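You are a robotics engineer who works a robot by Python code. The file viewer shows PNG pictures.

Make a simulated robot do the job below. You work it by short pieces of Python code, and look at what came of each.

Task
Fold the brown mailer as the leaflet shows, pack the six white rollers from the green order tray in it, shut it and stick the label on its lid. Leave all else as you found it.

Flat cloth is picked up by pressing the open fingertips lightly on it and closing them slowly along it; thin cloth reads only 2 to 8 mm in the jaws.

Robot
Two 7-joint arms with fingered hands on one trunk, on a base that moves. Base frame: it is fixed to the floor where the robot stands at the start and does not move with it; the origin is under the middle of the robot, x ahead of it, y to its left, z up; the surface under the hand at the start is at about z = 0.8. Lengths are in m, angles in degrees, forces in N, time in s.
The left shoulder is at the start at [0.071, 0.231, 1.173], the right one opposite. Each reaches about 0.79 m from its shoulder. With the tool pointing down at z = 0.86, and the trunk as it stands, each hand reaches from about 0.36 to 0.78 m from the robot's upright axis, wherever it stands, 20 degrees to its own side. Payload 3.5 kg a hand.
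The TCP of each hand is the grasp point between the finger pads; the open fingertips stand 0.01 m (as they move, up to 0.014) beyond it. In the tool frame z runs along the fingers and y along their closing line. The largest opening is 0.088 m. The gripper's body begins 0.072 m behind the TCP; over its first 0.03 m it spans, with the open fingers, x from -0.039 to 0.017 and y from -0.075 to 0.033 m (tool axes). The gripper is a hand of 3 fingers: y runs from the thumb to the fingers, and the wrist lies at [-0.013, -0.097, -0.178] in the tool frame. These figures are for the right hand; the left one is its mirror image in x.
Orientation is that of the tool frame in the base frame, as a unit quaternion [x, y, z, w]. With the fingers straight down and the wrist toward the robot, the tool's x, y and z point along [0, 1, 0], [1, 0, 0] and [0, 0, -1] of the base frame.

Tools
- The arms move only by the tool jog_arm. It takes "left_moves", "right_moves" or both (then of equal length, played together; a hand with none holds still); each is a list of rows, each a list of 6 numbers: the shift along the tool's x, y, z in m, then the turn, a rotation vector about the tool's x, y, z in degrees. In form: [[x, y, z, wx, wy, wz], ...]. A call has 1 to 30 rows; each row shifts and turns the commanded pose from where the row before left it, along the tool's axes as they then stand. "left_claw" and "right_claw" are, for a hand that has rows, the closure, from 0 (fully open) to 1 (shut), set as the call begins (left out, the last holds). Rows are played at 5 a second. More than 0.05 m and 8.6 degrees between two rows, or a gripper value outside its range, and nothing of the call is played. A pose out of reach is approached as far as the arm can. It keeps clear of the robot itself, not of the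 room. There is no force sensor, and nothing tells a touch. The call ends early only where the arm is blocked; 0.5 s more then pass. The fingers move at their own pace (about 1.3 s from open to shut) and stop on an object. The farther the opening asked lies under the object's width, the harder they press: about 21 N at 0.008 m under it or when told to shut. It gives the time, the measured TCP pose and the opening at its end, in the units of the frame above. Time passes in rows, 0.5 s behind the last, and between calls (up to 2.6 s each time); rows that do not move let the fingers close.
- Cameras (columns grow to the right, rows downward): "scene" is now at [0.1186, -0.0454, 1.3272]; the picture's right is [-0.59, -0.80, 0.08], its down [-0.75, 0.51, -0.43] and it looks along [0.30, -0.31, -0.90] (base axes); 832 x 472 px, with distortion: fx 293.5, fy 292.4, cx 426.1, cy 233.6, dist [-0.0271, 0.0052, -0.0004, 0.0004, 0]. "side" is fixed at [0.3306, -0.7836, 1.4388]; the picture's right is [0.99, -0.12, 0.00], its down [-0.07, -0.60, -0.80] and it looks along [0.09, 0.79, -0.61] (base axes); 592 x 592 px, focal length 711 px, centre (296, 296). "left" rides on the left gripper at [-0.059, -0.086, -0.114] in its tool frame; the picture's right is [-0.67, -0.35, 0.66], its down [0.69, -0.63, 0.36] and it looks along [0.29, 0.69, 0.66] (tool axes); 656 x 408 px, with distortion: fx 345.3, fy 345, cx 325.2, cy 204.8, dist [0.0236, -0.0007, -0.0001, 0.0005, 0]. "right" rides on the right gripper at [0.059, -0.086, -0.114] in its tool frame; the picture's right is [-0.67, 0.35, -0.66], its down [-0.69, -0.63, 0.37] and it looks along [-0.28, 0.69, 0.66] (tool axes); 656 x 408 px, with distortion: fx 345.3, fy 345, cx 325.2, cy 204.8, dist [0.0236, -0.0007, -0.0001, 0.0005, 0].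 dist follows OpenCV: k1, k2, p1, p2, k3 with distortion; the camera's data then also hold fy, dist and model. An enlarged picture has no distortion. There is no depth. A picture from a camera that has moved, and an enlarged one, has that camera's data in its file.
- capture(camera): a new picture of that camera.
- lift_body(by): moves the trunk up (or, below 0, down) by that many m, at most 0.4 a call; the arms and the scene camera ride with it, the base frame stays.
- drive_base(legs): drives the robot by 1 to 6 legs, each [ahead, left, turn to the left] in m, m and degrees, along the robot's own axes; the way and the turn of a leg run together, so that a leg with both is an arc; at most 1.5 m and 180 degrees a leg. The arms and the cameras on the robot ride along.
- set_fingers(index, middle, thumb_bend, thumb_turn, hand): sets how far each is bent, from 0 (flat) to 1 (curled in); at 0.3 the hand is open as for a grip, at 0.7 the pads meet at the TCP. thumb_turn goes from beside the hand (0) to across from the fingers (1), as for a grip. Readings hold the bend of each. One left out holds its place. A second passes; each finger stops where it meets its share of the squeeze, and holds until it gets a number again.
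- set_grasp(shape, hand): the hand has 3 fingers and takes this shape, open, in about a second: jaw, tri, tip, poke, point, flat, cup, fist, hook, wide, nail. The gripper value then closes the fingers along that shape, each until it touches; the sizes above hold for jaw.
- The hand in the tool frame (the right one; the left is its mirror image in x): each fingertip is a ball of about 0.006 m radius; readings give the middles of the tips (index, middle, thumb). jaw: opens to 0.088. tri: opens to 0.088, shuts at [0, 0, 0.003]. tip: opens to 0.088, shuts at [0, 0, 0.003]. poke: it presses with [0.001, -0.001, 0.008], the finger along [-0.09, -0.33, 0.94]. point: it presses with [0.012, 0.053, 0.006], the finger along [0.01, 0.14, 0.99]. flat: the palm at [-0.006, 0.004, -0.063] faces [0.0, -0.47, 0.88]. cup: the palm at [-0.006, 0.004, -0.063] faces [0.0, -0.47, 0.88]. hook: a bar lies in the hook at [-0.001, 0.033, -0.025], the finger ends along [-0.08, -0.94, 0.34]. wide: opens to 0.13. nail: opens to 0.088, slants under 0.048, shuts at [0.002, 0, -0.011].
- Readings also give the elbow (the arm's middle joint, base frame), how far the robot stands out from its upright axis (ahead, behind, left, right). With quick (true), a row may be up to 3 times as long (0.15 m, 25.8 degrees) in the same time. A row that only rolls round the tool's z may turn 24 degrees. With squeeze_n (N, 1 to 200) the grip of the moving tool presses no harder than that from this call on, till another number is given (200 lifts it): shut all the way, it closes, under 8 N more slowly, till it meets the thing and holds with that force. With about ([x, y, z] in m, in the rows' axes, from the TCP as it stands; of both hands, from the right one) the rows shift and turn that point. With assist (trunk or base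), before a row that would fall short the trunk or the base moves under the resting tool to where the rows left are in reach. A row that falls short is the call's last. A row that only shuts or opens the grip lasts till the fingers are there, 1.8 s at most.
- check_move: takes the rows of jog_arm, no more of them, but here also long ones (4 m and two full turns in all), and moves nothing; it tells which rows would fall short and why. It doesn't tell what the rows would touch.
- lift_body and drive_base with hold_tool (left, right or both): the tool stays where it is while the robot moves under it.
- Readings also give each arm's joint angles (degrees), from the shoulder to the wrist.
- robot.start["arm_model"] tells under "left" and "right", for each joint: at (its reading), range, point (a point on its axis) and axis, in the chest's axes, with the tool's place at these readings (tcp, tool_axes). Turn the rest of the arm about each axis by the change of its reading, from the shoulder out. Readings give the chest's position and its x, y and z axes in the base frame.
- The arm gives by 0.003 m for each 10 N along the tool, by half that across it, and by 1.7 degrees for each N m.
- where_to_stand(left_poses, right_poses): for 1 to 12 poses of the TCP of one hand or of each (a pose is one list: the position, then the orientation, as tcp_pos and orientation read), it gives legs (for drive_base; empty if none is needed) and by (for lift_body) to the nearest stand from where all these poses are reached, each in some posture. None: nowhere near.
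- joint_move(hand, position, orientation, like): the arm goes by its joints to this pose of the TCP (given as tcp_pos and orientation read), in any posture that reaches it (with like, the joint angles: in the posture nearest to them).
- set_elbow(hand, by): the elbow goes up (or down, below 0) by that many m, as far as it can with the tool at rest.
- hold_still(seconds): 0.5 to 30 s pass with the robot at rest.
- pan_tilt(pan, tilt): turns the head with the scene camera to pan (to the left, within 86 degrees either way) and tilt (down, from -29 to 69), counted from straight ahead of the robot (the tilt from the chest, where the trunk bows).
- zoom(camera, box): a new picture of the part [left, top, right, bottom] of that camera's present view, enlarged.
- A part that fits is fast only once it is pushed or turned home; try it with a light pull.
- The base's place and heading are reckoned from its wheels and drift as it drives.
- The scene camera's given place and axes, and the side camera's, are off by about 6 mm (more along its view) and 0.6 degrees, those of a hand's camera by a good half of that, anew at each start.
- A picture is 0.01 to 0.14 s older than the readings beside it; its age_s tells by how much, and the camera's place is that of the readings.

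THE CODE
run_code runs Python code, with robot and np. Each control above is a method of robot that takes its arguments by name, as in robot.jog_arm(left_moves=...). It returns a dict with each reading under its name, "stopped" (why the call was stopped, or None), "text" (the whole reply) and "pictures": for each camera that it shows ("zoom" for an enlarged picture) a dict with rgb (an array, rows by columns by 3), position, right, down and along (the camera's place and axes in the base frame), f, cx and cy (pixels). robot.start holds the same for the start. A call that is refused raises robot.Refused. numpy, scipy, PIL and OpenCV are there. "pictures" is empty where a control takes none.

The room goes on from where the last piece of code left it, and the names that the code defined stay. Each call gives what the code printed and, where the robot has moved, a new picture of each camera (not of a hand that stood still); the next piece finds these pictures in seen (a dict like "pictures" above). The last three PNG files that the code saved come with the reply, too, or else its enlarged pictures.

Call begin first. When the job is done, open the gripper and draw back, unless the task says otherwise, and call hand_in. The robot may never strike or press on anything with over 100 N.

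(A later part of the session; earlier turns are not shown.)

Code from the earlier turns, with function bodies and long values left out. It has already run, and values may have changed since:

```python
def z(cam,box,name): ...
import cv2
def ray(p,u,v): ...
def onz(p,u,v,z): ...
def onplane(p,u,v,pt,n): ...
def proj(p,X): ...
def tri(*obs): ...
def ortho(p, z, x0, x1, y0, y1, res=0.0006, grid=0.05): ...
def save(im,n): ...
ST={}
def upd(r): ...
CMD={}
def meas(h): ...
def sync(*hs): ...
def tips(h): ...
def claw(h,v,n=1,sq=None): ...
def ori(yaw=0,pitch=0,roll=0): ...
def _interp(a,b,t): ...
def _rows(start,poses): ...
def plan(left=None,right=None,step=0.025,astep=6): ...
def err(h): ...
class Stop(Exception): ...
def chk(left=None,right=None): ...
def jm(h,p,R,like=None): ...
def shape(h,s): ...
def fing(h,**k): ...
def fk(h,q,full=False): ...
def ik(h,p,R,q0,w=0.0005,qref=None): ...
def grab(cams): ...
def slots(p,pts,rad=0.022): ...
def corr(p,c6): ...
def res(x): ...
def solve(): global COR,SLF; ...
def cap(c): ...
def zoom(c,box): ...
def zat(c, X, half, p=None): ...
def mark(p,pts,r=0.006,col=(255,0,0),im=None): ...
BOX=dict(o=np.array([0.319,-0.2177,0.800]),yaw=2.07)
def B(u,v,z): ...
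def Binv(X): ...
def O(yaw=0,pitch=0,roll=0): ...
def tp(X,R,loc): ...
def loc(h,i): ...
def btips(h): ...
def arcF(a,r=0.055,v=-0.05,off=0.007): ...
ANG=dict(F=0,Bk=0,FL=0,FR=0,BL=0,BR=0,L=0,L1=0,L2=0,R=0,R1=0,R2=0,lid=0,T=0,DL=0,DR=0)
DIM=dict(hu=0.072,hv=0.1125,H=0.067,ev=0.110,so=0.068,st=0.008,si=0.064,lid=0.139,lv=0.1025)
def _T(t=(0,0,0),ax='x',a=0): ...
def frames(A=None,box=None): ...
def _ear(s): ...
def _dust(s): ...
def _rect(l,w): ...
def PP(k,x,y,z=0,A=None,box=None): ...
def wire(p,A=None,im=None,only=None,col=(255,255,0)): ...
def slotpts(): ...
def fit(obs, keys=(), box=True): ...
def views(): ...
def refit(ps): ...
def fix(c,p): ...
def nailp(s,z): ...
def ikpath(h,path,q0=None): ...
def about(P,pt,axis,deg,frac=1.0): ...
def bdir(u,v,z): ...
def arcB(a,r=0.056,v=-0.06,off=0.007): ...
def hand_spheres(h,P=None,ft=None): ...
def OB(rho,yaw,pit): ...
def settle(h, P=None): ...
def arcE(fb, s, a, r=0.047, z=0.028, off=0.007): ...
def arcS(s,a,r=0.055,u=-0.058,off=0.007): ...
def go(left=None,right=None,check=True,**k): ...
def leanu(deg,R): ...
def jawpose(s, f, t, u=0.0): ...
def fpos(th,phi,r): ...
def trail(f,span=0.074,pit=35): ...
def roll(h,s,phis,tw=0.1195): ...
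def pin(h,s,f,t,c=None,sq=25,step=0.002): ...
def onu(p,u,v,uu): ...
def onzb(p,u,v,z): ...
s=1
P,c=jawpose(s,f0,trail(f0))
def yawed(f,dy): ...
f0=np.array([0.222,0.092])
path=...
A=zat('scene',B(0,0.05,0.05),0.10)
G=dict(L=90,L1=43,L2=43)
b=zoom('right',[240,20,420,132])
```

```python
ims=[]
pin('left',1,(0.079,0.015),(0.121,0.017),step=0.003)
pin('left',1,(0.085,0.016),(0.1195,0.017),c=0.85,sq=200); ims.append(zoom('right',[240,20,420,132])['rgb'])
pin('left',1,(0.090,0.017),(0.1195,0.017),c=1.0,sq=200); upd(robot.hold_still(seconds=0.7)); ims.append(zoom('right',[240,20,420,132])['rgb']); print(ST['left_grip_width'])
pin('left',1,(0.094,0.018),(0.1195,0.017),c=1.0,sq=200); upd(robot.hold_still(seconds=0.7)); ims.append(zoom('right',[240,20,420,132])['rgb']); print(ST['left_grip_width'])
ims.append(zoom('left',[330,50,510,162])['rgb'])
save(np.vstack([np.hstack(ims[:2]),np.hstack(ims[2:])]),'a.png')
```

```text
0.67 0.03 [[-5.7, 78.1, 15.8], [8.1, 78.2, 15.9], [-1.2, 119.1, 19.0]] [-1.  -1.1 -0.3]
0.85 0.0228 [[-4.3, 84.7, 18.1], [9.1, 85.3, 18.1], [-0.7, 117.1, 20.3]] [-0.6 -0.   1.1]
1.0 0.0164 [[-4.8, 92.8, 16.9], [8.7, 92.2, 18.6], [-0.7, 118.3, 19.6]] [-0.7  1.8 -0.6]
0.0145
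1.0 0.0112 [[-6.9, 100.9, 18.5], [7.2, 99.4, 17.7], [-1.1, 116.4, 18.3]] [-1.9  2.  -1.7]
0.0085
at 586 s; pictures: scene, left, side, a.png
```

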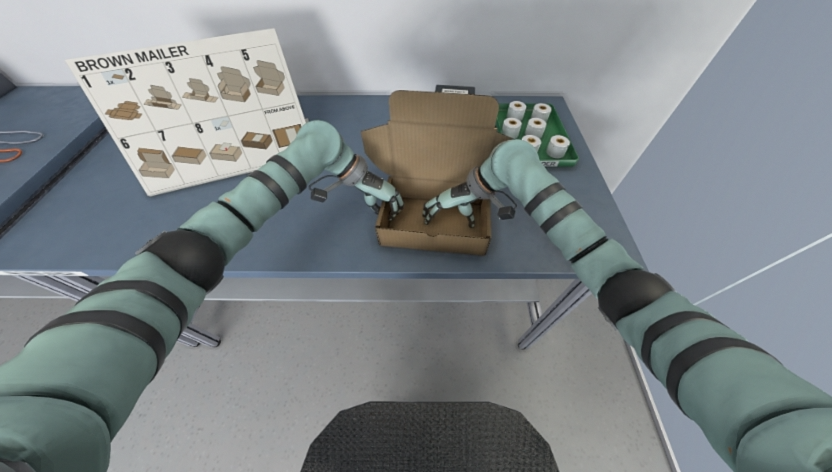

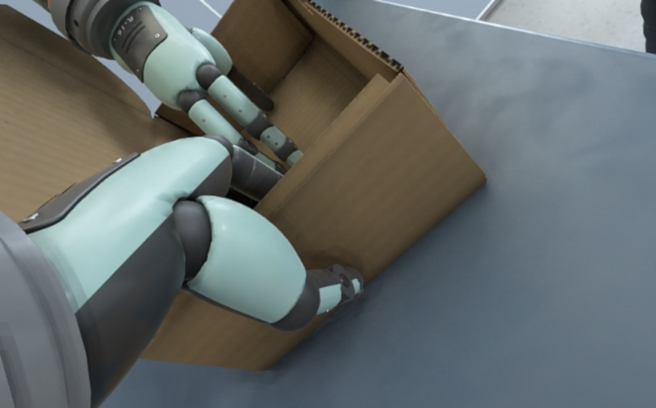

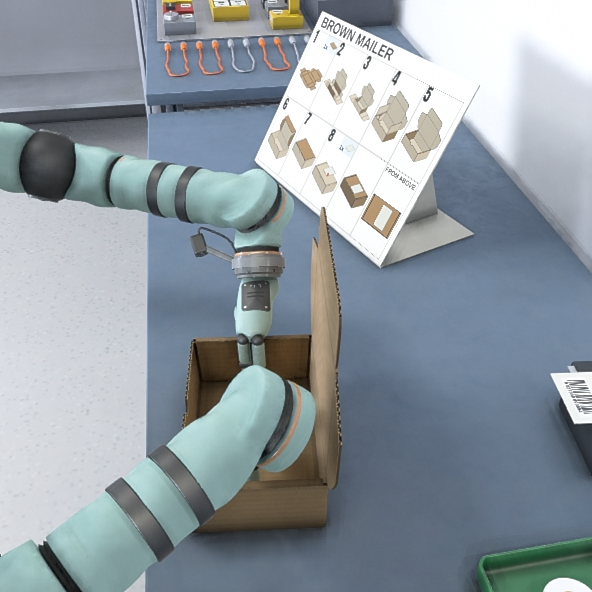

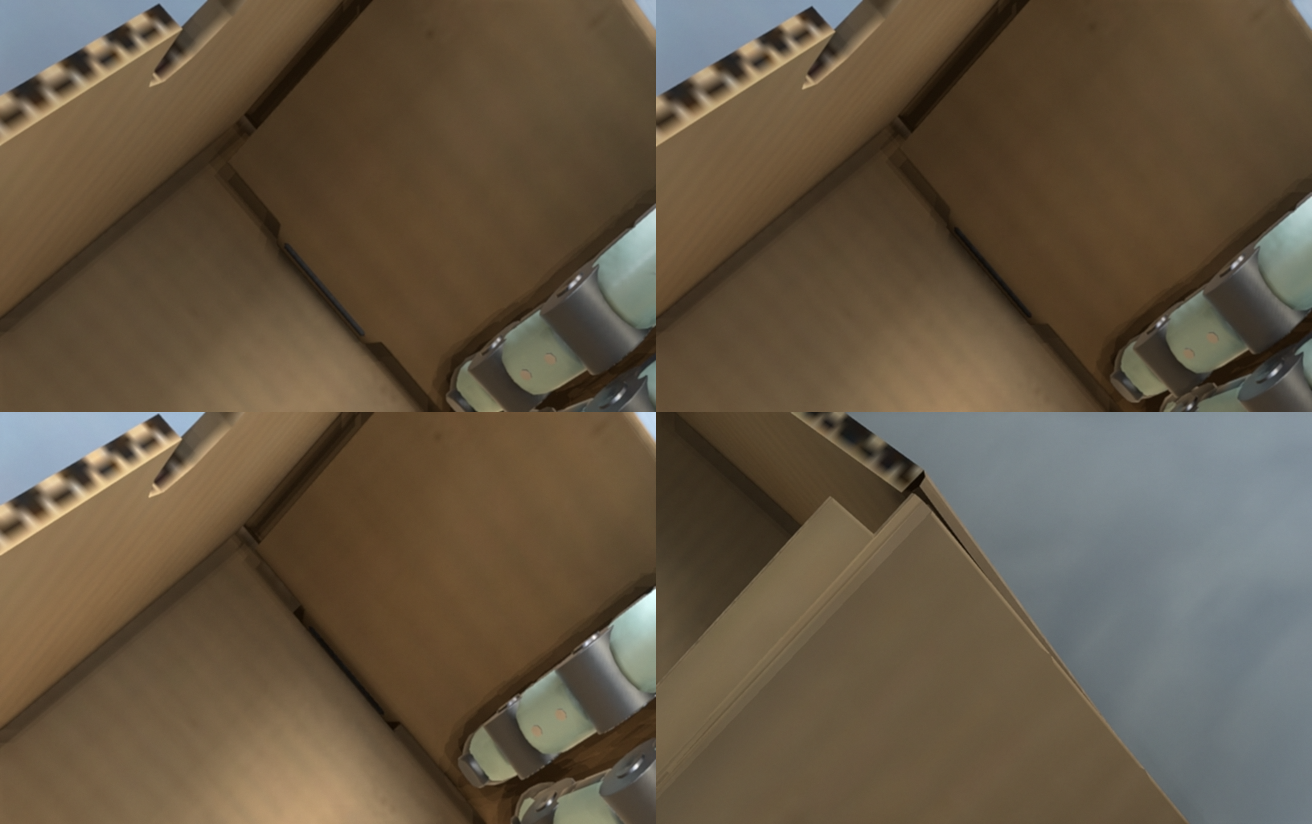

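```python
pin('left',1,(0.098,0.015),(0.1195,0.017),c=1.0,sq=200)
pin('left',1,(0.098,0.012),(0.1195,0.017),c=1.0,sq=200)
pin('left',1,(0.085,0.017),(0.132,0.018),step=0.003); upd(robot.hold_still(seconds=1))
go(left=[(B(0,0.108,0.10),O(-90,0)),(B(-0.03,0.22,0.17),O(-80,0))])
b=zoom('right',[240,20,420,132])
go(right=[(CMD['right'][0]+[0,0,0.02],CMD['right'][1]),(B(0,-0.04,0.12),O(90,0)),(B(-0.03,-0.25,0.19),O(70,0))],step=0.02)
ANG.update(L=90,L1=88,L2=92,FL=90,FR=90,BL=90,BR=90)
A=zat('scene',B(0,0,0.07),0.11); C=zat('side',B(0,0.10,0.02),0.07)
save(b['rgb'],'a.png'); save(A['rgb'],'b.png'); save((C['rgb'].astype(float)*1.5).clip(0,255).astype(np.uint8),'c.png')
```

```text
1.0 0.0086 [[-6.1, 102.4, 17.4], [6.8, 101.8, 18.3], [-0.7, 118.1, 20.0]] [-0.9  0.7 -0.2]
1.0 0.0095 [[-7.0, 101.2, 14.2], [6.8, 100.9, 15.2], [-0.9, 118.4, 17.6]] [-1.   0.1 -0.6]
0.61 0.0334 [[-4.7, 86.0, 15.1], [8.8, 86.4, 15.1], [0.7, 134.8, 16.9]] [ 0.1  1.4 -2.4]
left at [ 0.3313 -0.0101  0.9685] err mm [-0.6  0.1 -1.5] deg [ 0.1 -0.1  0. ]
right at [ 0.2999 -0.4793  0.9899] err mm [-0.4 -0.2 -0.1] deg [-0.   0.4 -0.4]
at 605 s; pictures: scene, right, left, side, a.png, b.png, c.png
```

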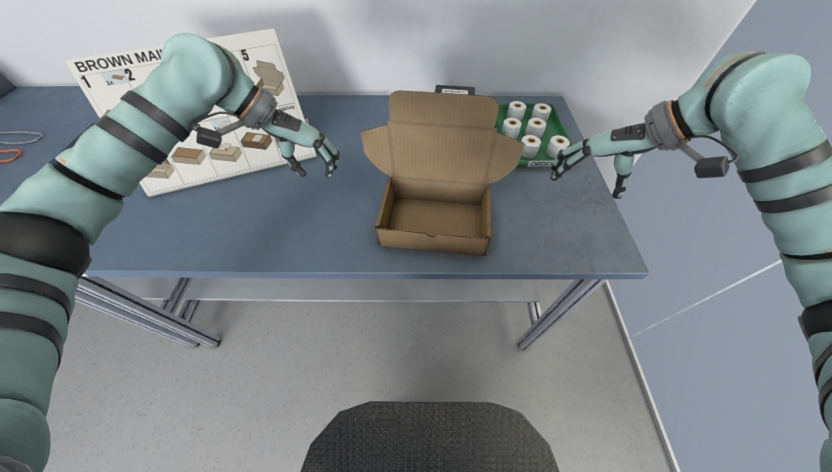

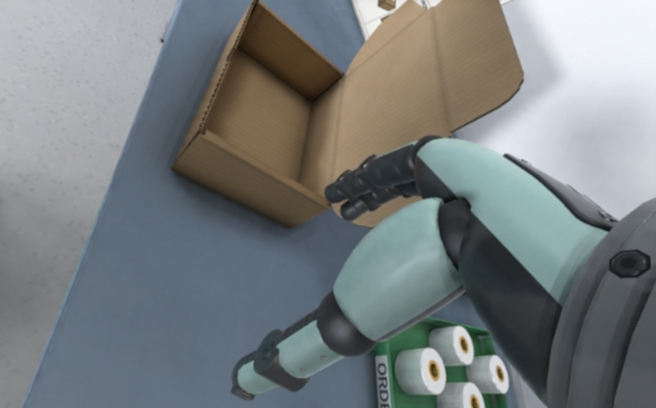

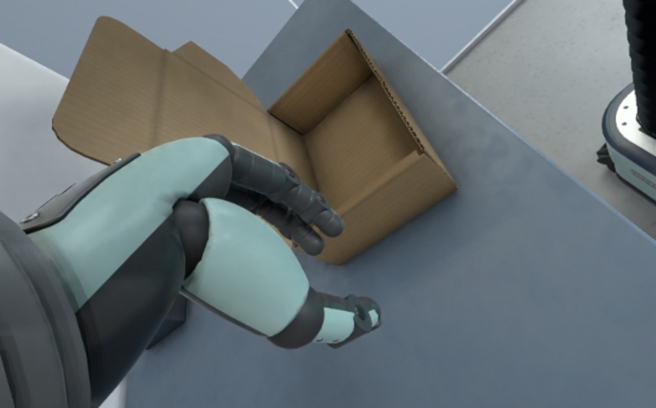

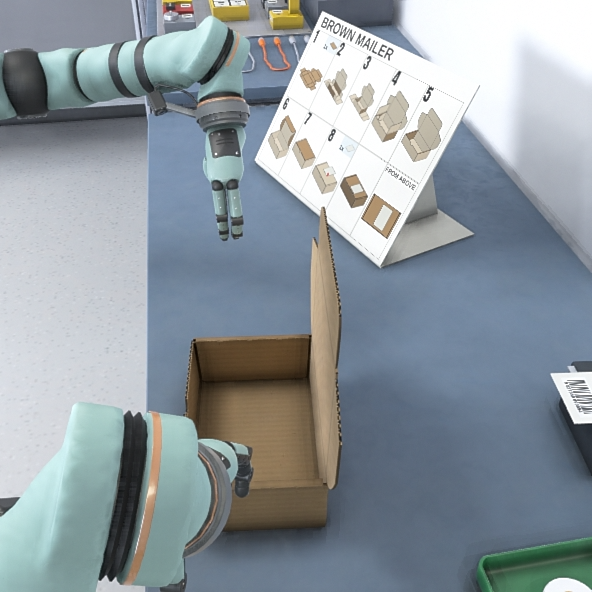

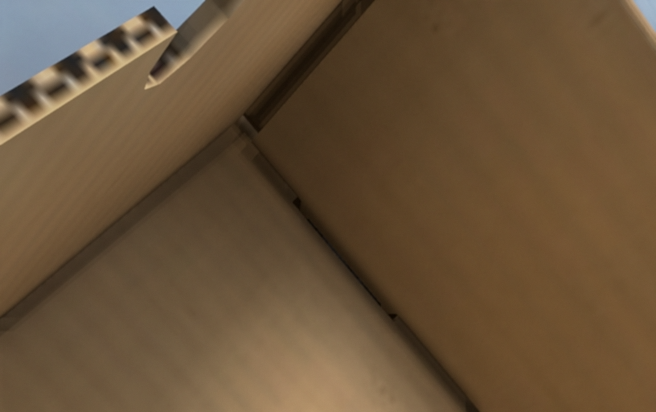

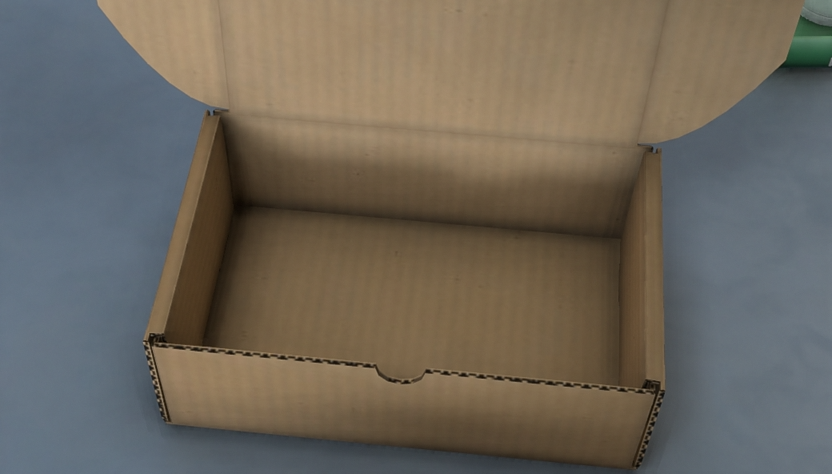

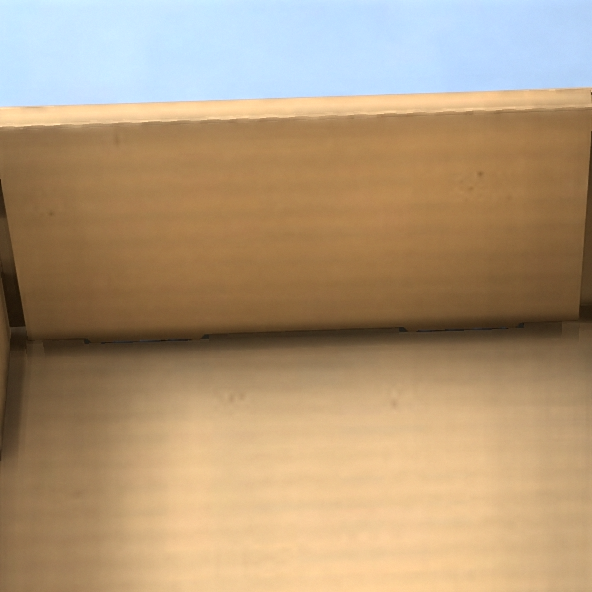

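```python
go(left=(np.array([0.15,0.02,1.0]),ori(-50,0)),right=(np.array([0.30,-0.55,1.0]),ori(20,10)),step=0.035,lc=0.0)
r=upd(robot.drive_base(legs=[[0.17,0,0]])); upd(robot.hold_still(seconds=0.5)); sync(); print(r['stopped'],ST['robot x, y, heading'])
upd(robot.pan_tilt(pan=-15,tilt=45))
go(right=(np.array([0.56,-0.62,0.98]),ori(5,15)))
A=zat('scene',[0.70,-0.52,0.83],0.11); Pr=cap('right'); save(A['rgb'],'a.png')
```

```text
left at [0.1463 0.0203 1.0002] err mm [-3.7  0.3  0.2] deg [0.1 0.1 0.1]
right at [ 0.2973 -0.5493  0.9992] err mm [-2.7  0.7 -0.8] deg [-0.2  0.2  0. ]
None [-0.0389, -0.2354, 2.4]
right at [ 0.562  -0.6189  0.9791] err mm [ 2.   1.1 -0.9] deg [-0.2  0.3  0.1]
at 619 s; pictures: scene, right, left, side, a.png
```

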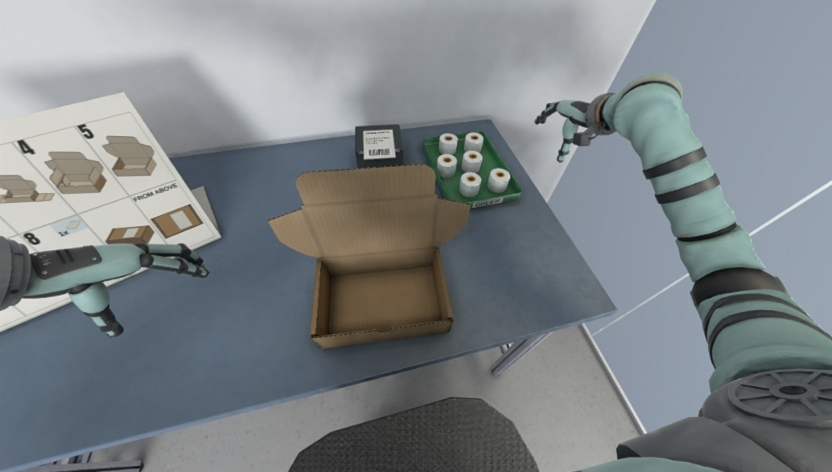

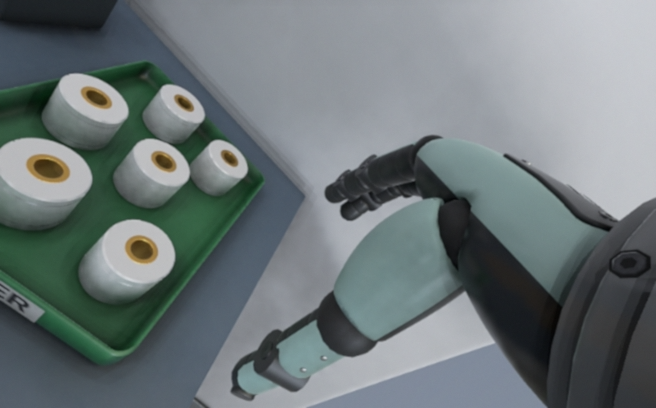

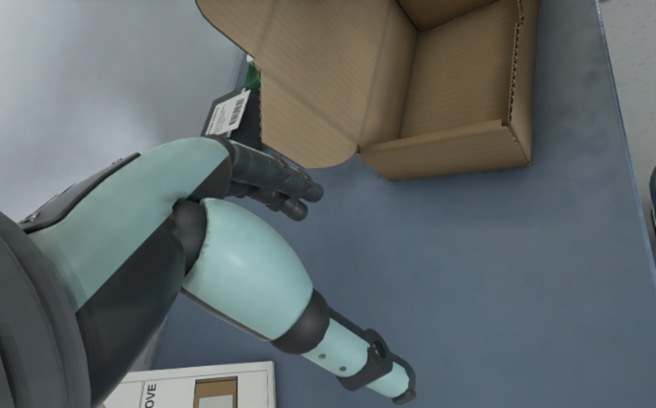

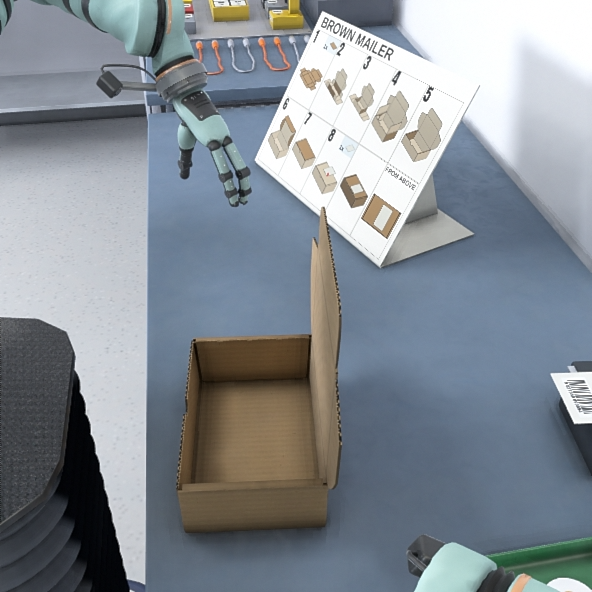

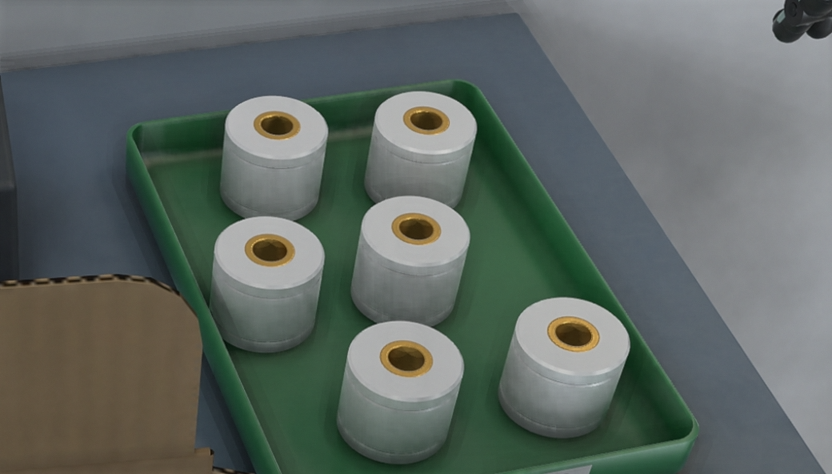

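```python
prs={'FL':((406,358),(47,167)),'FR':((573,334),(141,249)),'ML':((269,250),(96,97)),'MM':((416,228),(164,162)),'BL':((277,125),(183,102)),'BR':((426,120),(229,158))}
ROL={}
for k,(a_,r_) in prs.items():
    X,e=tri((A,*a_),(Pr,*r_)); ROL[k]=X; print(k,X,e)
print('diam',np.linalg.norm(onz(A,347,362,ROL['FL'][2])-onz(A,463,366,ROL['FL'][2])))
A2=zat('scene',B(0,0,0.07),0.11); save(wire(A2,only=['F','Bk','L','R','L1','R1','lid','DL','DR']),'a.png')
def topview(pts,p,z): pass
for k,X in ROL.items():
    print(k,chk(right=[(X+[0,0,0.08],ori(10,10)),(X+[0,0,-0.018],ori(10,10))]).split('\n')[0])
for v in(0.058,0,-0.058):
    print(v,chk(right=[(B(-0.02,-0.2,0.2),O(10,10)),(B(0.015,v,0.13),O(0,10)),(B(0.015,v,0.03),O(0,10)),(B(-0.022,v,0.03),O(0,10))]).split('\n')[0])
```

```text
FL [ 0.6083 -0.4844  0.8451] [0.0008, 0.0008]
FR [ 0.6112 -0.562   0.8441] [0.0008, 0.0008]
ML [ 0.6876 -0.4446  0.8444] [0.0006, 0.0006]
MM [ 0.6919 -0.516   0.8435] [0.0004, 0.0004]
BL [ 0.7748 -0.4714  0.8457] [0.0004, 0.0004]
BR [ 0.7685 -0.5455  0.8445] [0.0003, 0.0003]
diam 0.04973519058221999
FL every row is in reach
FR every row is in reach
ML every row is in reach
MM every row is in reach
BL right hand would fall short: row 1, 2 (row 1: the arm is stretched; short by 0.028 m and 1.0 degrees; the last pose is in reach with the trunk moved by -0.15 m; with assist the robot looks for a place from which the rows are in reach)
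BR right hand would fall short: row 1, 2 (row 1: the arm is stretched; short by 0.029 m and 1.0 degrees; the last pose is in reach with the trunk moved by -0.15 m; with assist the robot looks for a place from which the rows are in reach)
0.058 right hand would fall short: row 1, 2, 3 (row 1: joint 4 at its end (1 is at the shoulder); short by 0.099 m and 1.0 degrees; another posture of the arm reaches the last pose; with assist the robot looks for a place from which the rows are in reach)
0 right hand would fall short: row 1, 2, 3, 4 (row 1: joint 4 at its end (1 is at the shoulder); short by 0.099 m and 1.0 degrees; another posture of the arm reaches the last pose; with assist the robot looks for a place from which the rows are in reach)
-0.058 right hand would fall short: row 1, 2, 3, 4 (row 1: joint 4 at its end (1 is at the shoulder); short by 0.099 m and 1.0 degrees; another posture of the arm reaches the last pose; with assist the robot looks for a place from which the rows are in reach)
at 625 s; pictures: scene, side, a.png
```

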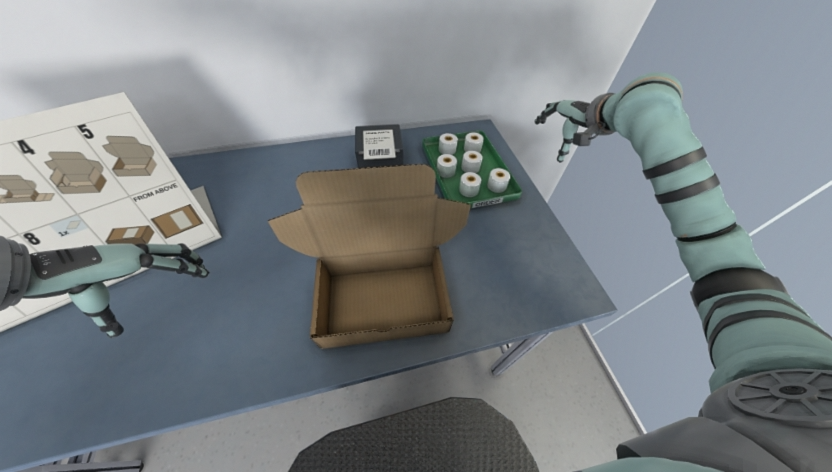

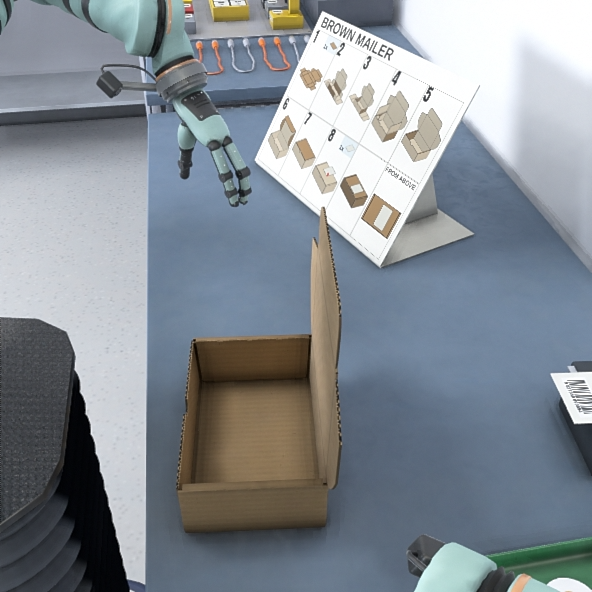

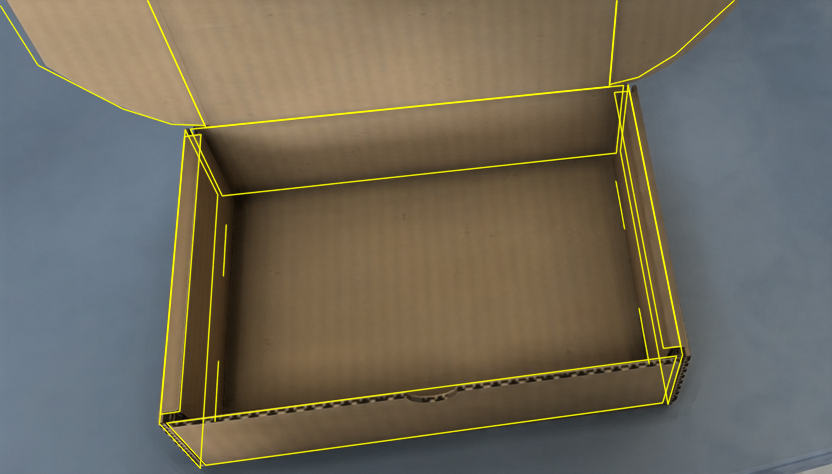

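```python
def drive(dx,dy=0,da=0):
    p0={h:CMD[h] for h in CMD}; b0=np.array(ST['robot x, y, heading'])
    r=upd(robot.drive_base(legs=[[float(dx),float(dy),float(da)]])); upd(robot.hold_still(seconds=0.5)); sync()
    if r['stopped']: print('DRIVE STOPPED',r['stopped']); raise Stop()
    print('base',ST['robot x, y, heading'])
def drive_to(x):
    drive(x-ST['robot x, y, heading'][0])
def pick(k,yaw,pit=8):
    X=ROL[k].copy(); X[2]=0.8445; R=ori(yaw,pit)
    go(right=[(X+[0,0,0.07],R)],rc=0.22,step=0.035,quiet=True); upd(robot.hold_still(seconds=0.5))
    e=err('right')[0]
    if np.linalg.norm(e)>0.002: print('resync',e); sync('right')
    go(right=[(X+[0,0,0.02],R),(X+[0,0,-0.016],R)],step=0.012,quiet=True)
    claw('right',1.0,sq=12); upd(robot.hold_still(seconds=0.5)); print('grip',ST['right_grip_width'],(err('right')[0]*1000).round(1))
    go(right=[(X+[0,0,0.01],R),(X+[0,0,0.075],R)],step=0.015,quiet=True); print('lifted',ST['right_grip_width'])
pick('FL',25)
```

```text
resync [ 0.0019  0.0007 -0.0041]
grip 0.0424 [-0.2  0.7  2.9]
lifted 0.0423
at 637 s; pictures: scene, right, side
```

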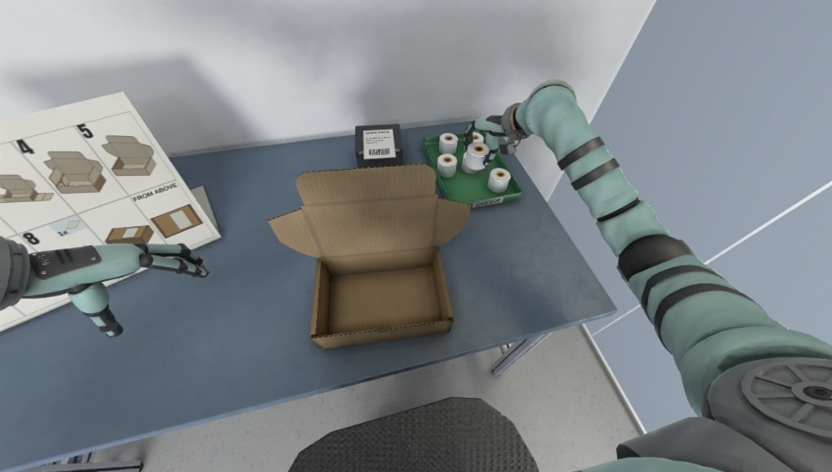

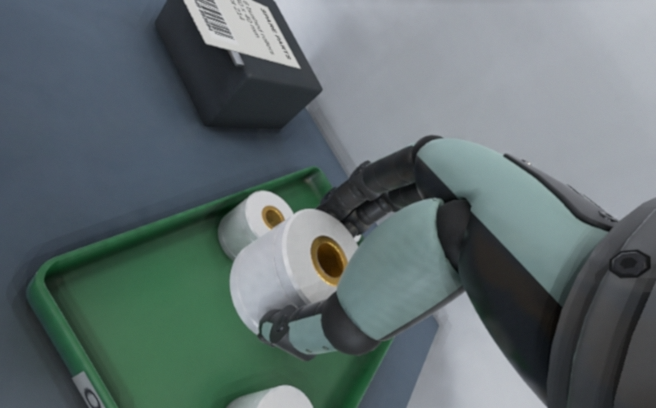

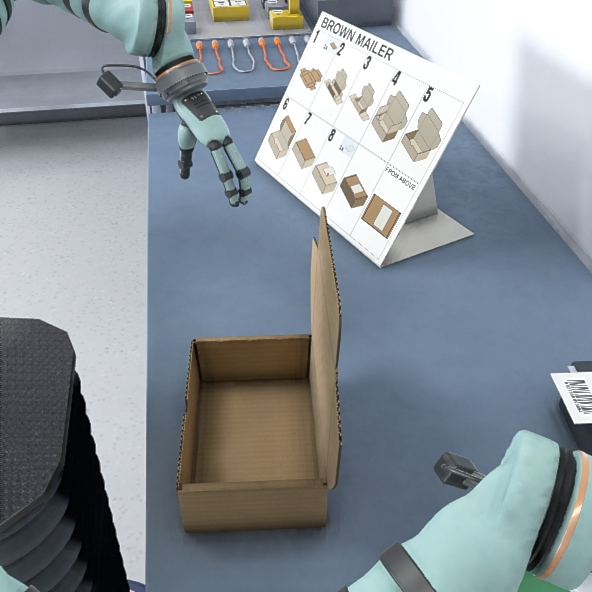

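```python
print(ST['right_fingertips'],tips('right'),meas('right')[0])
A=zat('scene',meas('right')[0],0.06); Pr=cap('right')
def circ(p,c,r,im,n=(0,0,1),col=(255,0,0)):
    n=np.array(n,float); a=np.cross(n,[1,0.1,0]); a/=np.linalg.norm(a); b=np.cross(n,a)
    t=np.linspace(0,2*np.pi,40); uv=proj(p,np.array(c)+r*(np.outer(np.cos(t),a)+np.outer(np.sin(t),b)))
    cv2.polylines(im,[(uv*8).astype(np.int32)],True,col,1,cv2.LINE_AA,3); return im
X=meas('right')[0]
for p,n in((A,'a.png'),(Pr,'b.png')):
    im=mark(p,tips('right'),col=(0,0,255)); circ(p,X+[0,0,0.014],0.025,im); circ(p,X+[0,0,-0.026],0.025,im); save(im,n)
```

```text
[[0.0039, 0.026, 0.0034], [-0.0087, 0.0259, 0.0032], [-0.0008, -0.0308, 0.0022]] [[ 0.63   -0.4692  0.923 ]
 [ 0.6352 -0.4807  0.9231]
 [ 0.5809 -0.4974  0.9163]] [ 0.6079 -0.4839  0.9227]
at 640 s; pictures: a.png, b.png
```

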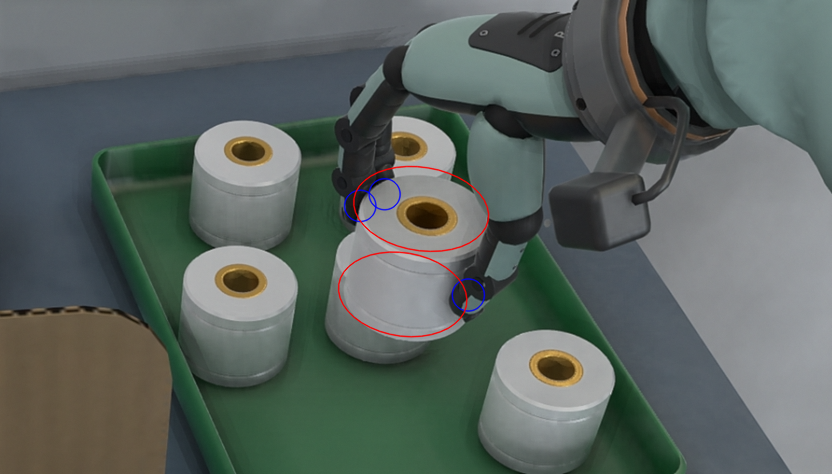

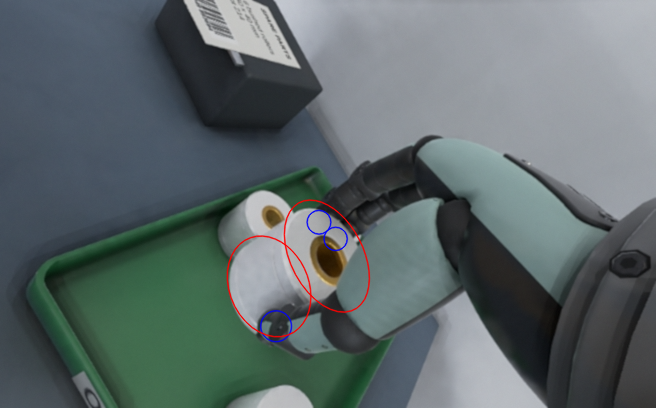

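```python
def reset(h,P=None):
    P=P or CMD[h]
    r=upd(robot.joint_move(hand=h,position=list(map(float,P[0])),orientation=list(map(float,P[1].as_quat())),like=ST[h+'_joint angles'])); CMD[h]=P
    if r['stopped']: print('STOPPED',r['stopped']); sync(h); raise Stop()
XP=-0.039; XB=-0.17
def carry():
    go(right=[(np.array([0.56,-0.55,0.93]),ori(30,8)),(np.array([0.46,-0.53,0.925]),O(45,8))],step=0.025,quiet=True)
    drive_to(XB); reset('right')
def place(u,v,dz=0.0):
    R=O(45,8); off=R.apply([0.002,0.0025,0]); off[2]=0
    go(right=[(B(min(u,0.0),-0.17,0.122)+off,R),(B(min(u,0.0),v,0.115)+off,R),(B(u,v,0.105)+off,R)],step=0.02,quiet=True)
    go(right=[(B(u,v,0.045)+off,R)],step=0.012,quiet=True); e=err('right')[0]; print('err',(e*1000).round(1),ST['right_grip_width'])
    go(right=[(B(u,v,0.028+dz)+off,R)],step=0.005,quiet=True); print('down',(err('right')[0]*1000).round(1),btips('right'))
    go(right=CMD['right'],rc=0.36,quiet=True); upd(robot.hold_still(seconds=0.5)); print('open',ST['right_grip_width'])
    go(right=[(B(u,v,0.06)+off,R),(B(min(u,0.01),v,0.11)+off,R),(B(-0.01,-0.2,0.125),R),(B(0.0,-0.29,0.125),R)],step=0.018,quiet=True)
carry()
A2=zat('scene',B(0,0,0.04),0.11); save(wire(A2,only=['F','Bk','L','R','L1','R1']),'a.png')
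place(-0.024,-0.056)
A2=zat('scene',B(0,0,0.04),0.11); save(circ(A2,B(-0.024,-0.056,0.042),0.025,wire(A2,only=['F','Bk','L','R','L1','R1'])),'b.png')
```

```text
base [-0.1647, -0.2369, 2.1]
err [-0.1 -0.2 -0.3] 0.0418
down [-0.7  0.6  2.7] [[-8.7, -30.9, 31.0], [0.9, -40.1, 31.6], [-44.2, -72.6, 25.0]]
open 0.0564
at 668 s; pictures: scene, right, left, side, a.png, b.png
```

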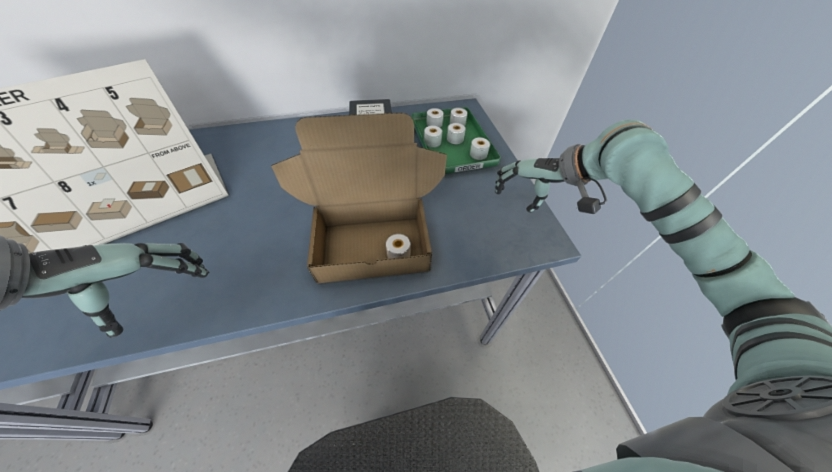

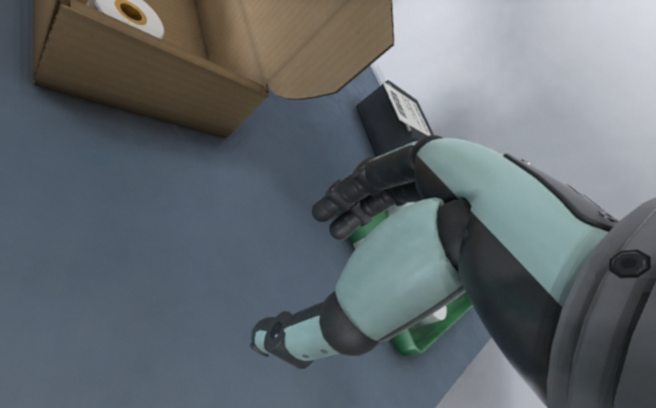

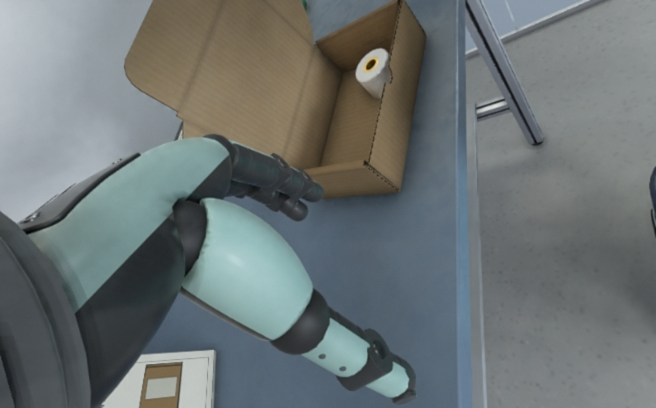

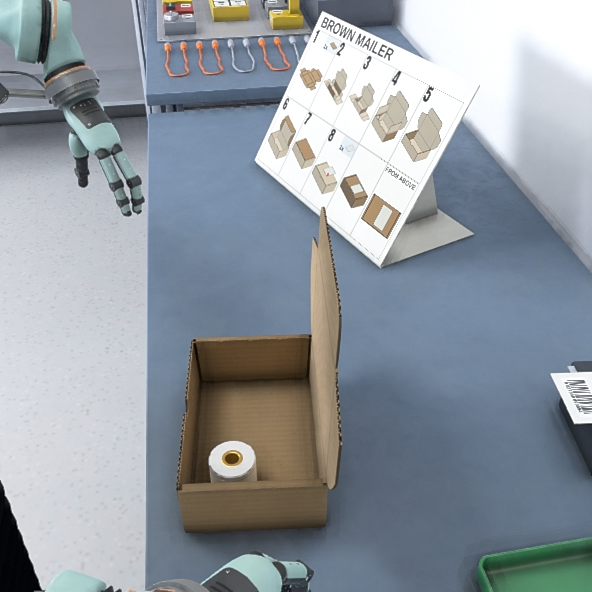

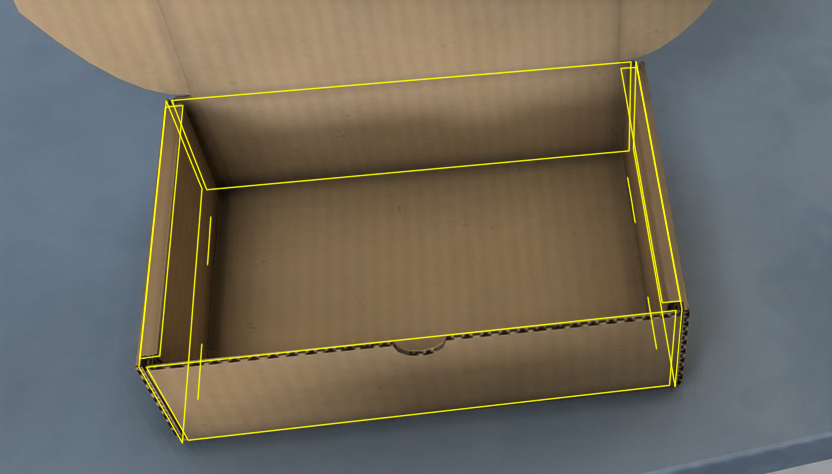

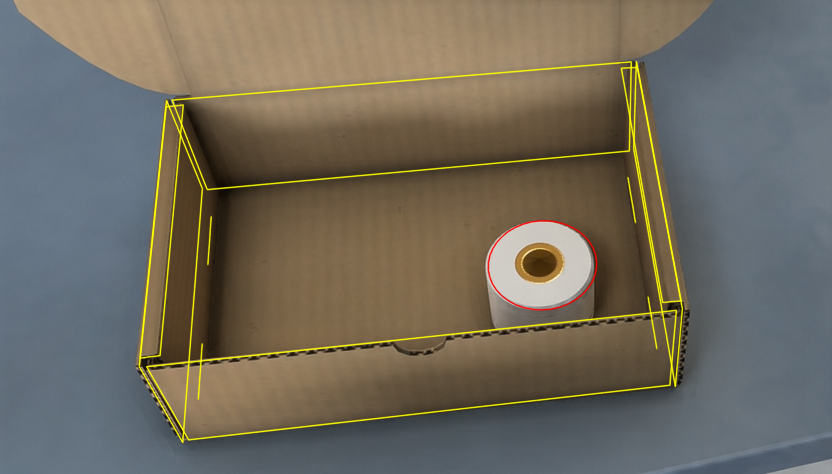

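```python
BOX['o']=B(0,-0.001,0); ANG['F']=88
def brass(p,X,z=None):
    z=X[2] if z is None else z
    im=p['rgb'].astype(int); m=((im[...,0]-im[...,2]>70)&(im[...,0]>im[...,1])).astype(np.uint8)
    m=cv2.morphologyEx(m,cv2.MORPH_CLOSE,np.ones((5,5),np.uint8))
    cs,_=cv2.findContours(m,cv2.RETR_EXTERNAL,cv2.CHAIN_APPROX_NONE); best=None
    for c in cs:
        if len(c)<30: continue
        (u,v),(a,b),_=cv2.fitEllipse(cv2.convexHull(c) if len(cv2.convexHull(c))>=5 else c); Y=onz(p,u,v,z)
        size=max(a,b)*np.linalg.norm(Y-p['position'])/p['f']
        if 0.015<size<0.03 and (best is None or np.linalg.norm(Y-X)<np.linalg.norm(best-X)): best=Y
    return best
def pick(k,yaw,pit=8):
    A=zat('scene',ROL[k],0.08); X=brass(A,ROL[k],0.8445); print(k,'seen',X,'shift',((X-ROL[k])*1000).round(1))
    assert np.linalg.norm((X-ROL[k])[:2])<0.012
    R=ori(yaw,pit)
    go(right=[(np.array([0.56,-0.55,0.93]),ori(25,8)),(X+[0,0,0.07],R)],rc=0.22,step=0.03,quiet=True)
    go(right=[(X+[0,0,0.02],R),(X+[0,0,-0.016],R)],step=0.012,quiet=True); print('at',(err('right')[0]*1000).round(1))
    claw('right',1.0,sq=12); upd(robot.hold_still(seconds=0.5)); print('grip',ST['right_grip_width'],(err('right')[0]*1000).round(1))
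    assert 0.038<ST['right_grip_width']<0.052
    go(right=[(X+[0,0,0.01],R),(X+[0,0,0.075],R)],step=0.015,quiet=True); print('lifted',ST['right_grip_width'])
    assert 0.038<ST['right_grip_width']<0.052
def fetch(k,yaw,u,v,xp=XP,pit=8):
    drive_to(xp); reset('right'); pick(k,yaw,pit); carry(); place(u,v,dz=-0.001)
fetch('FR',25,-0.024,0.0)
fetch('MM',10,-0.024,0.056)
A2=zat('scene',B(0,0,0.04),0.11); save(wire(A2,only=['F','Bk','L','R','L1','R1']),'b.png')
```

```text
base [-0.0408, -0.231, 2.6]
FR seen [ 0.6107 -0.5596  0.8445] shift [-0.5  2.5  0.4]
at [-2.3  0.4 -0.2]
grip 0.042 [-1.2 -0.2  1.1]
lifted 0.042
base [-0.167, -0.2403, 1.8]
err [ 0.2 -1.3  0.6] 0.0409
down [-0.3  0.6  0.9] [[-8.6, 26.0, 27.6], [2.4, 15.8, 28.9], [-43.8, -15.7, 20.9]]
open 0.0581
base [-0.0354, -0.2331, 2.5]
MM seen [ 0.6904 -0.5156  0.8445] shift [-1.5  0.4  1. ]
at [ 0.9 -1.7 -0.5]
grip 0.0422 [ 0.6 -0.  -0.9]
lifted 0.0421
base [-0.1748, -0.2371, 2.5]
err [ 0.4  0.4 -0.5] 0.0421
down [-0.4 -1.6  0.7] [[-9.0, 79.1, 29.2], [1.1, 69.8, 27.3], [-45.2, 36.7, 20.5]]
open 0.0578
at 755 s; pictures: scene, left, side, b.png
```

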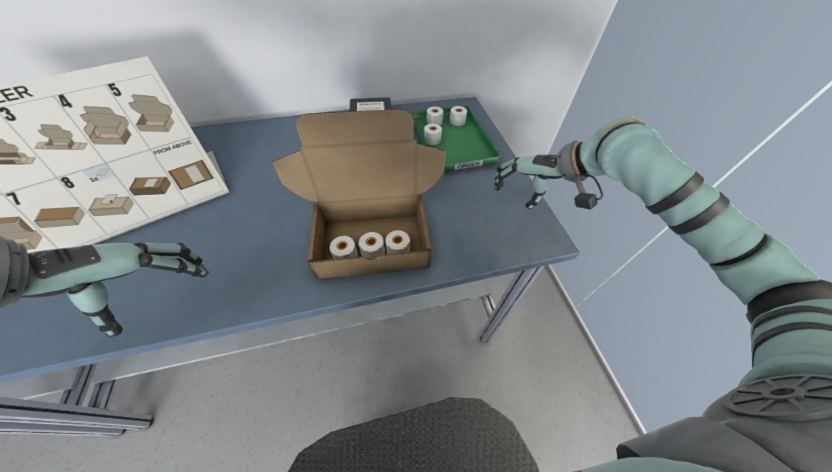

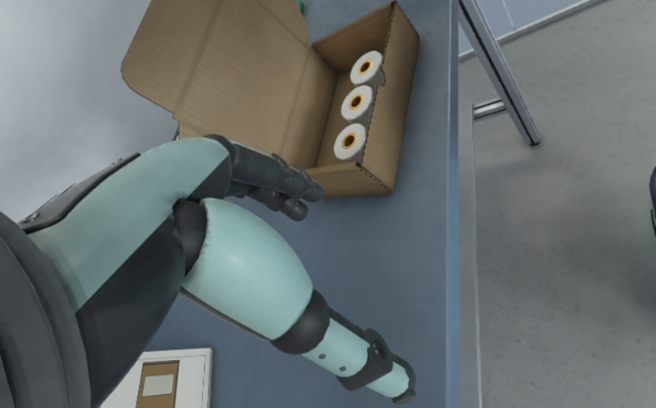

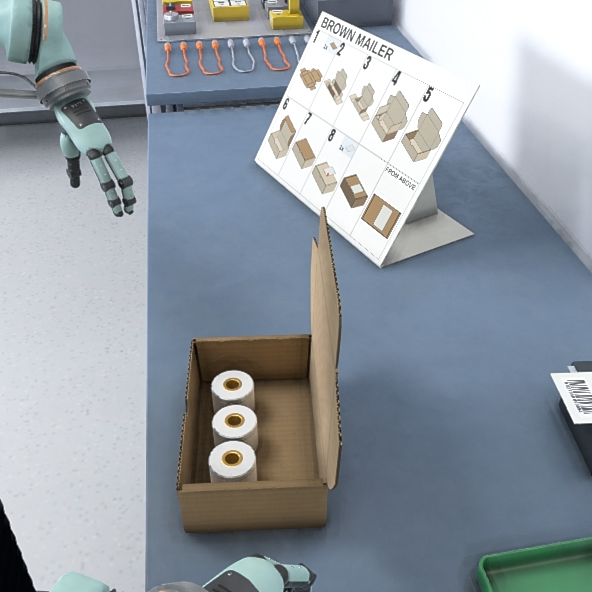

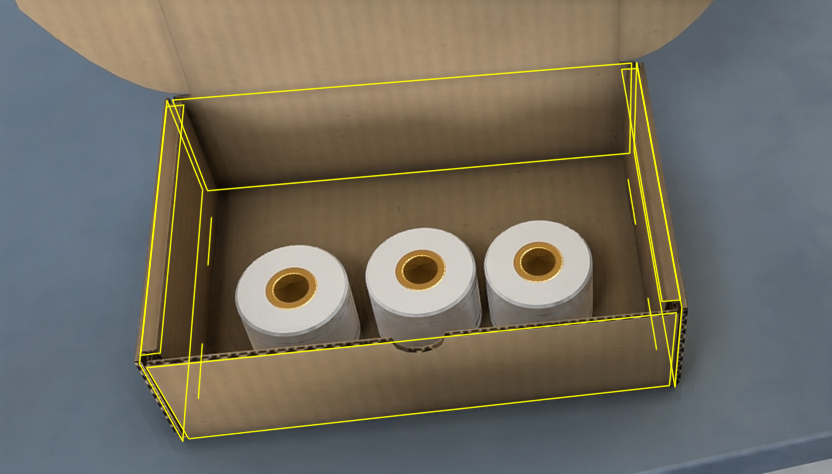

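```python
print([ (Binv(brass(A2,B(-0.024,v,0.042)))*1000).round(1) for v in(-0.056,0,0.056)])
drive_to(XP); reset('right')
for k in('BL','BR'):
    for pit in(8,14,20):
        X=ROL[k]; print(k,pit,chk(right=[(X+[0,0,0.05],ori(0,pit)),(X+[0,0,-0.016],ori(0,pit))]).split('\n')[0][:110])
pick('ML',0); carry(); place(0.032,-0.056,dz=-0.001)
A2=zat('scene',B(0,0,0.04),0.11); save(wire(A2,only=['F','Bk','L','R','L1','R1']),'b.png')
```

```text
[array([-22.6, -54.3,  42. ]), array([-20.7,  -0.3,  42. ]), array([-23.9,  57.7,  42. ])]
base [-0.0373, -0.2314, 2.4]
BL 8 right hand would fall short: row 1, 2 (row 1: the arm is stretched; short by 0.029 m and 4.0 degrees; the last
BL 14 right hand would fall short: row 1, 2 (row 1: the arm is stretched; short by 0.015 m and 2.0 degrees; the last
BL 20 right hand would fall short: row 2 (row 2: the arm is stretched; short by 0.055 m and 0.0 degrees; the last po
BR 8 right hand would fall short: row 1, 2 (row 1: the arm is stretched; short by 0.031 m and 4.0 degrees; the last
BR 14 right hand would fall short: row 1, 2 (row 1: the arm is stretched; short by 0.017 m and 2.0 degrees; the last
BR 20 right hand would fall short: row 1, 2 (row 1: the arm is stretched; short by 0.004 m and 1.0 degrees; the last
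ML seen [ 0.6868 -0.447   0.8445] shift [-0.8 -2.4  0.1]
at [-1.1 -0.2 -0.5]
grip 0.0426 [-1.  -0.1 -0.2]
lifted 0.0418
base [-0.1724, -0.2401, 2.6]
err [-1.1 -0.5  0.3] 0.0418
down [-0.7  0.1  0.6] [[46.0, -30.1, 28.6], [56.9, -40.5, 28.6], [9.8, -74.1, 21.4]]
open 0.0571
at 800 s; pictures: scene, side, b.png
```

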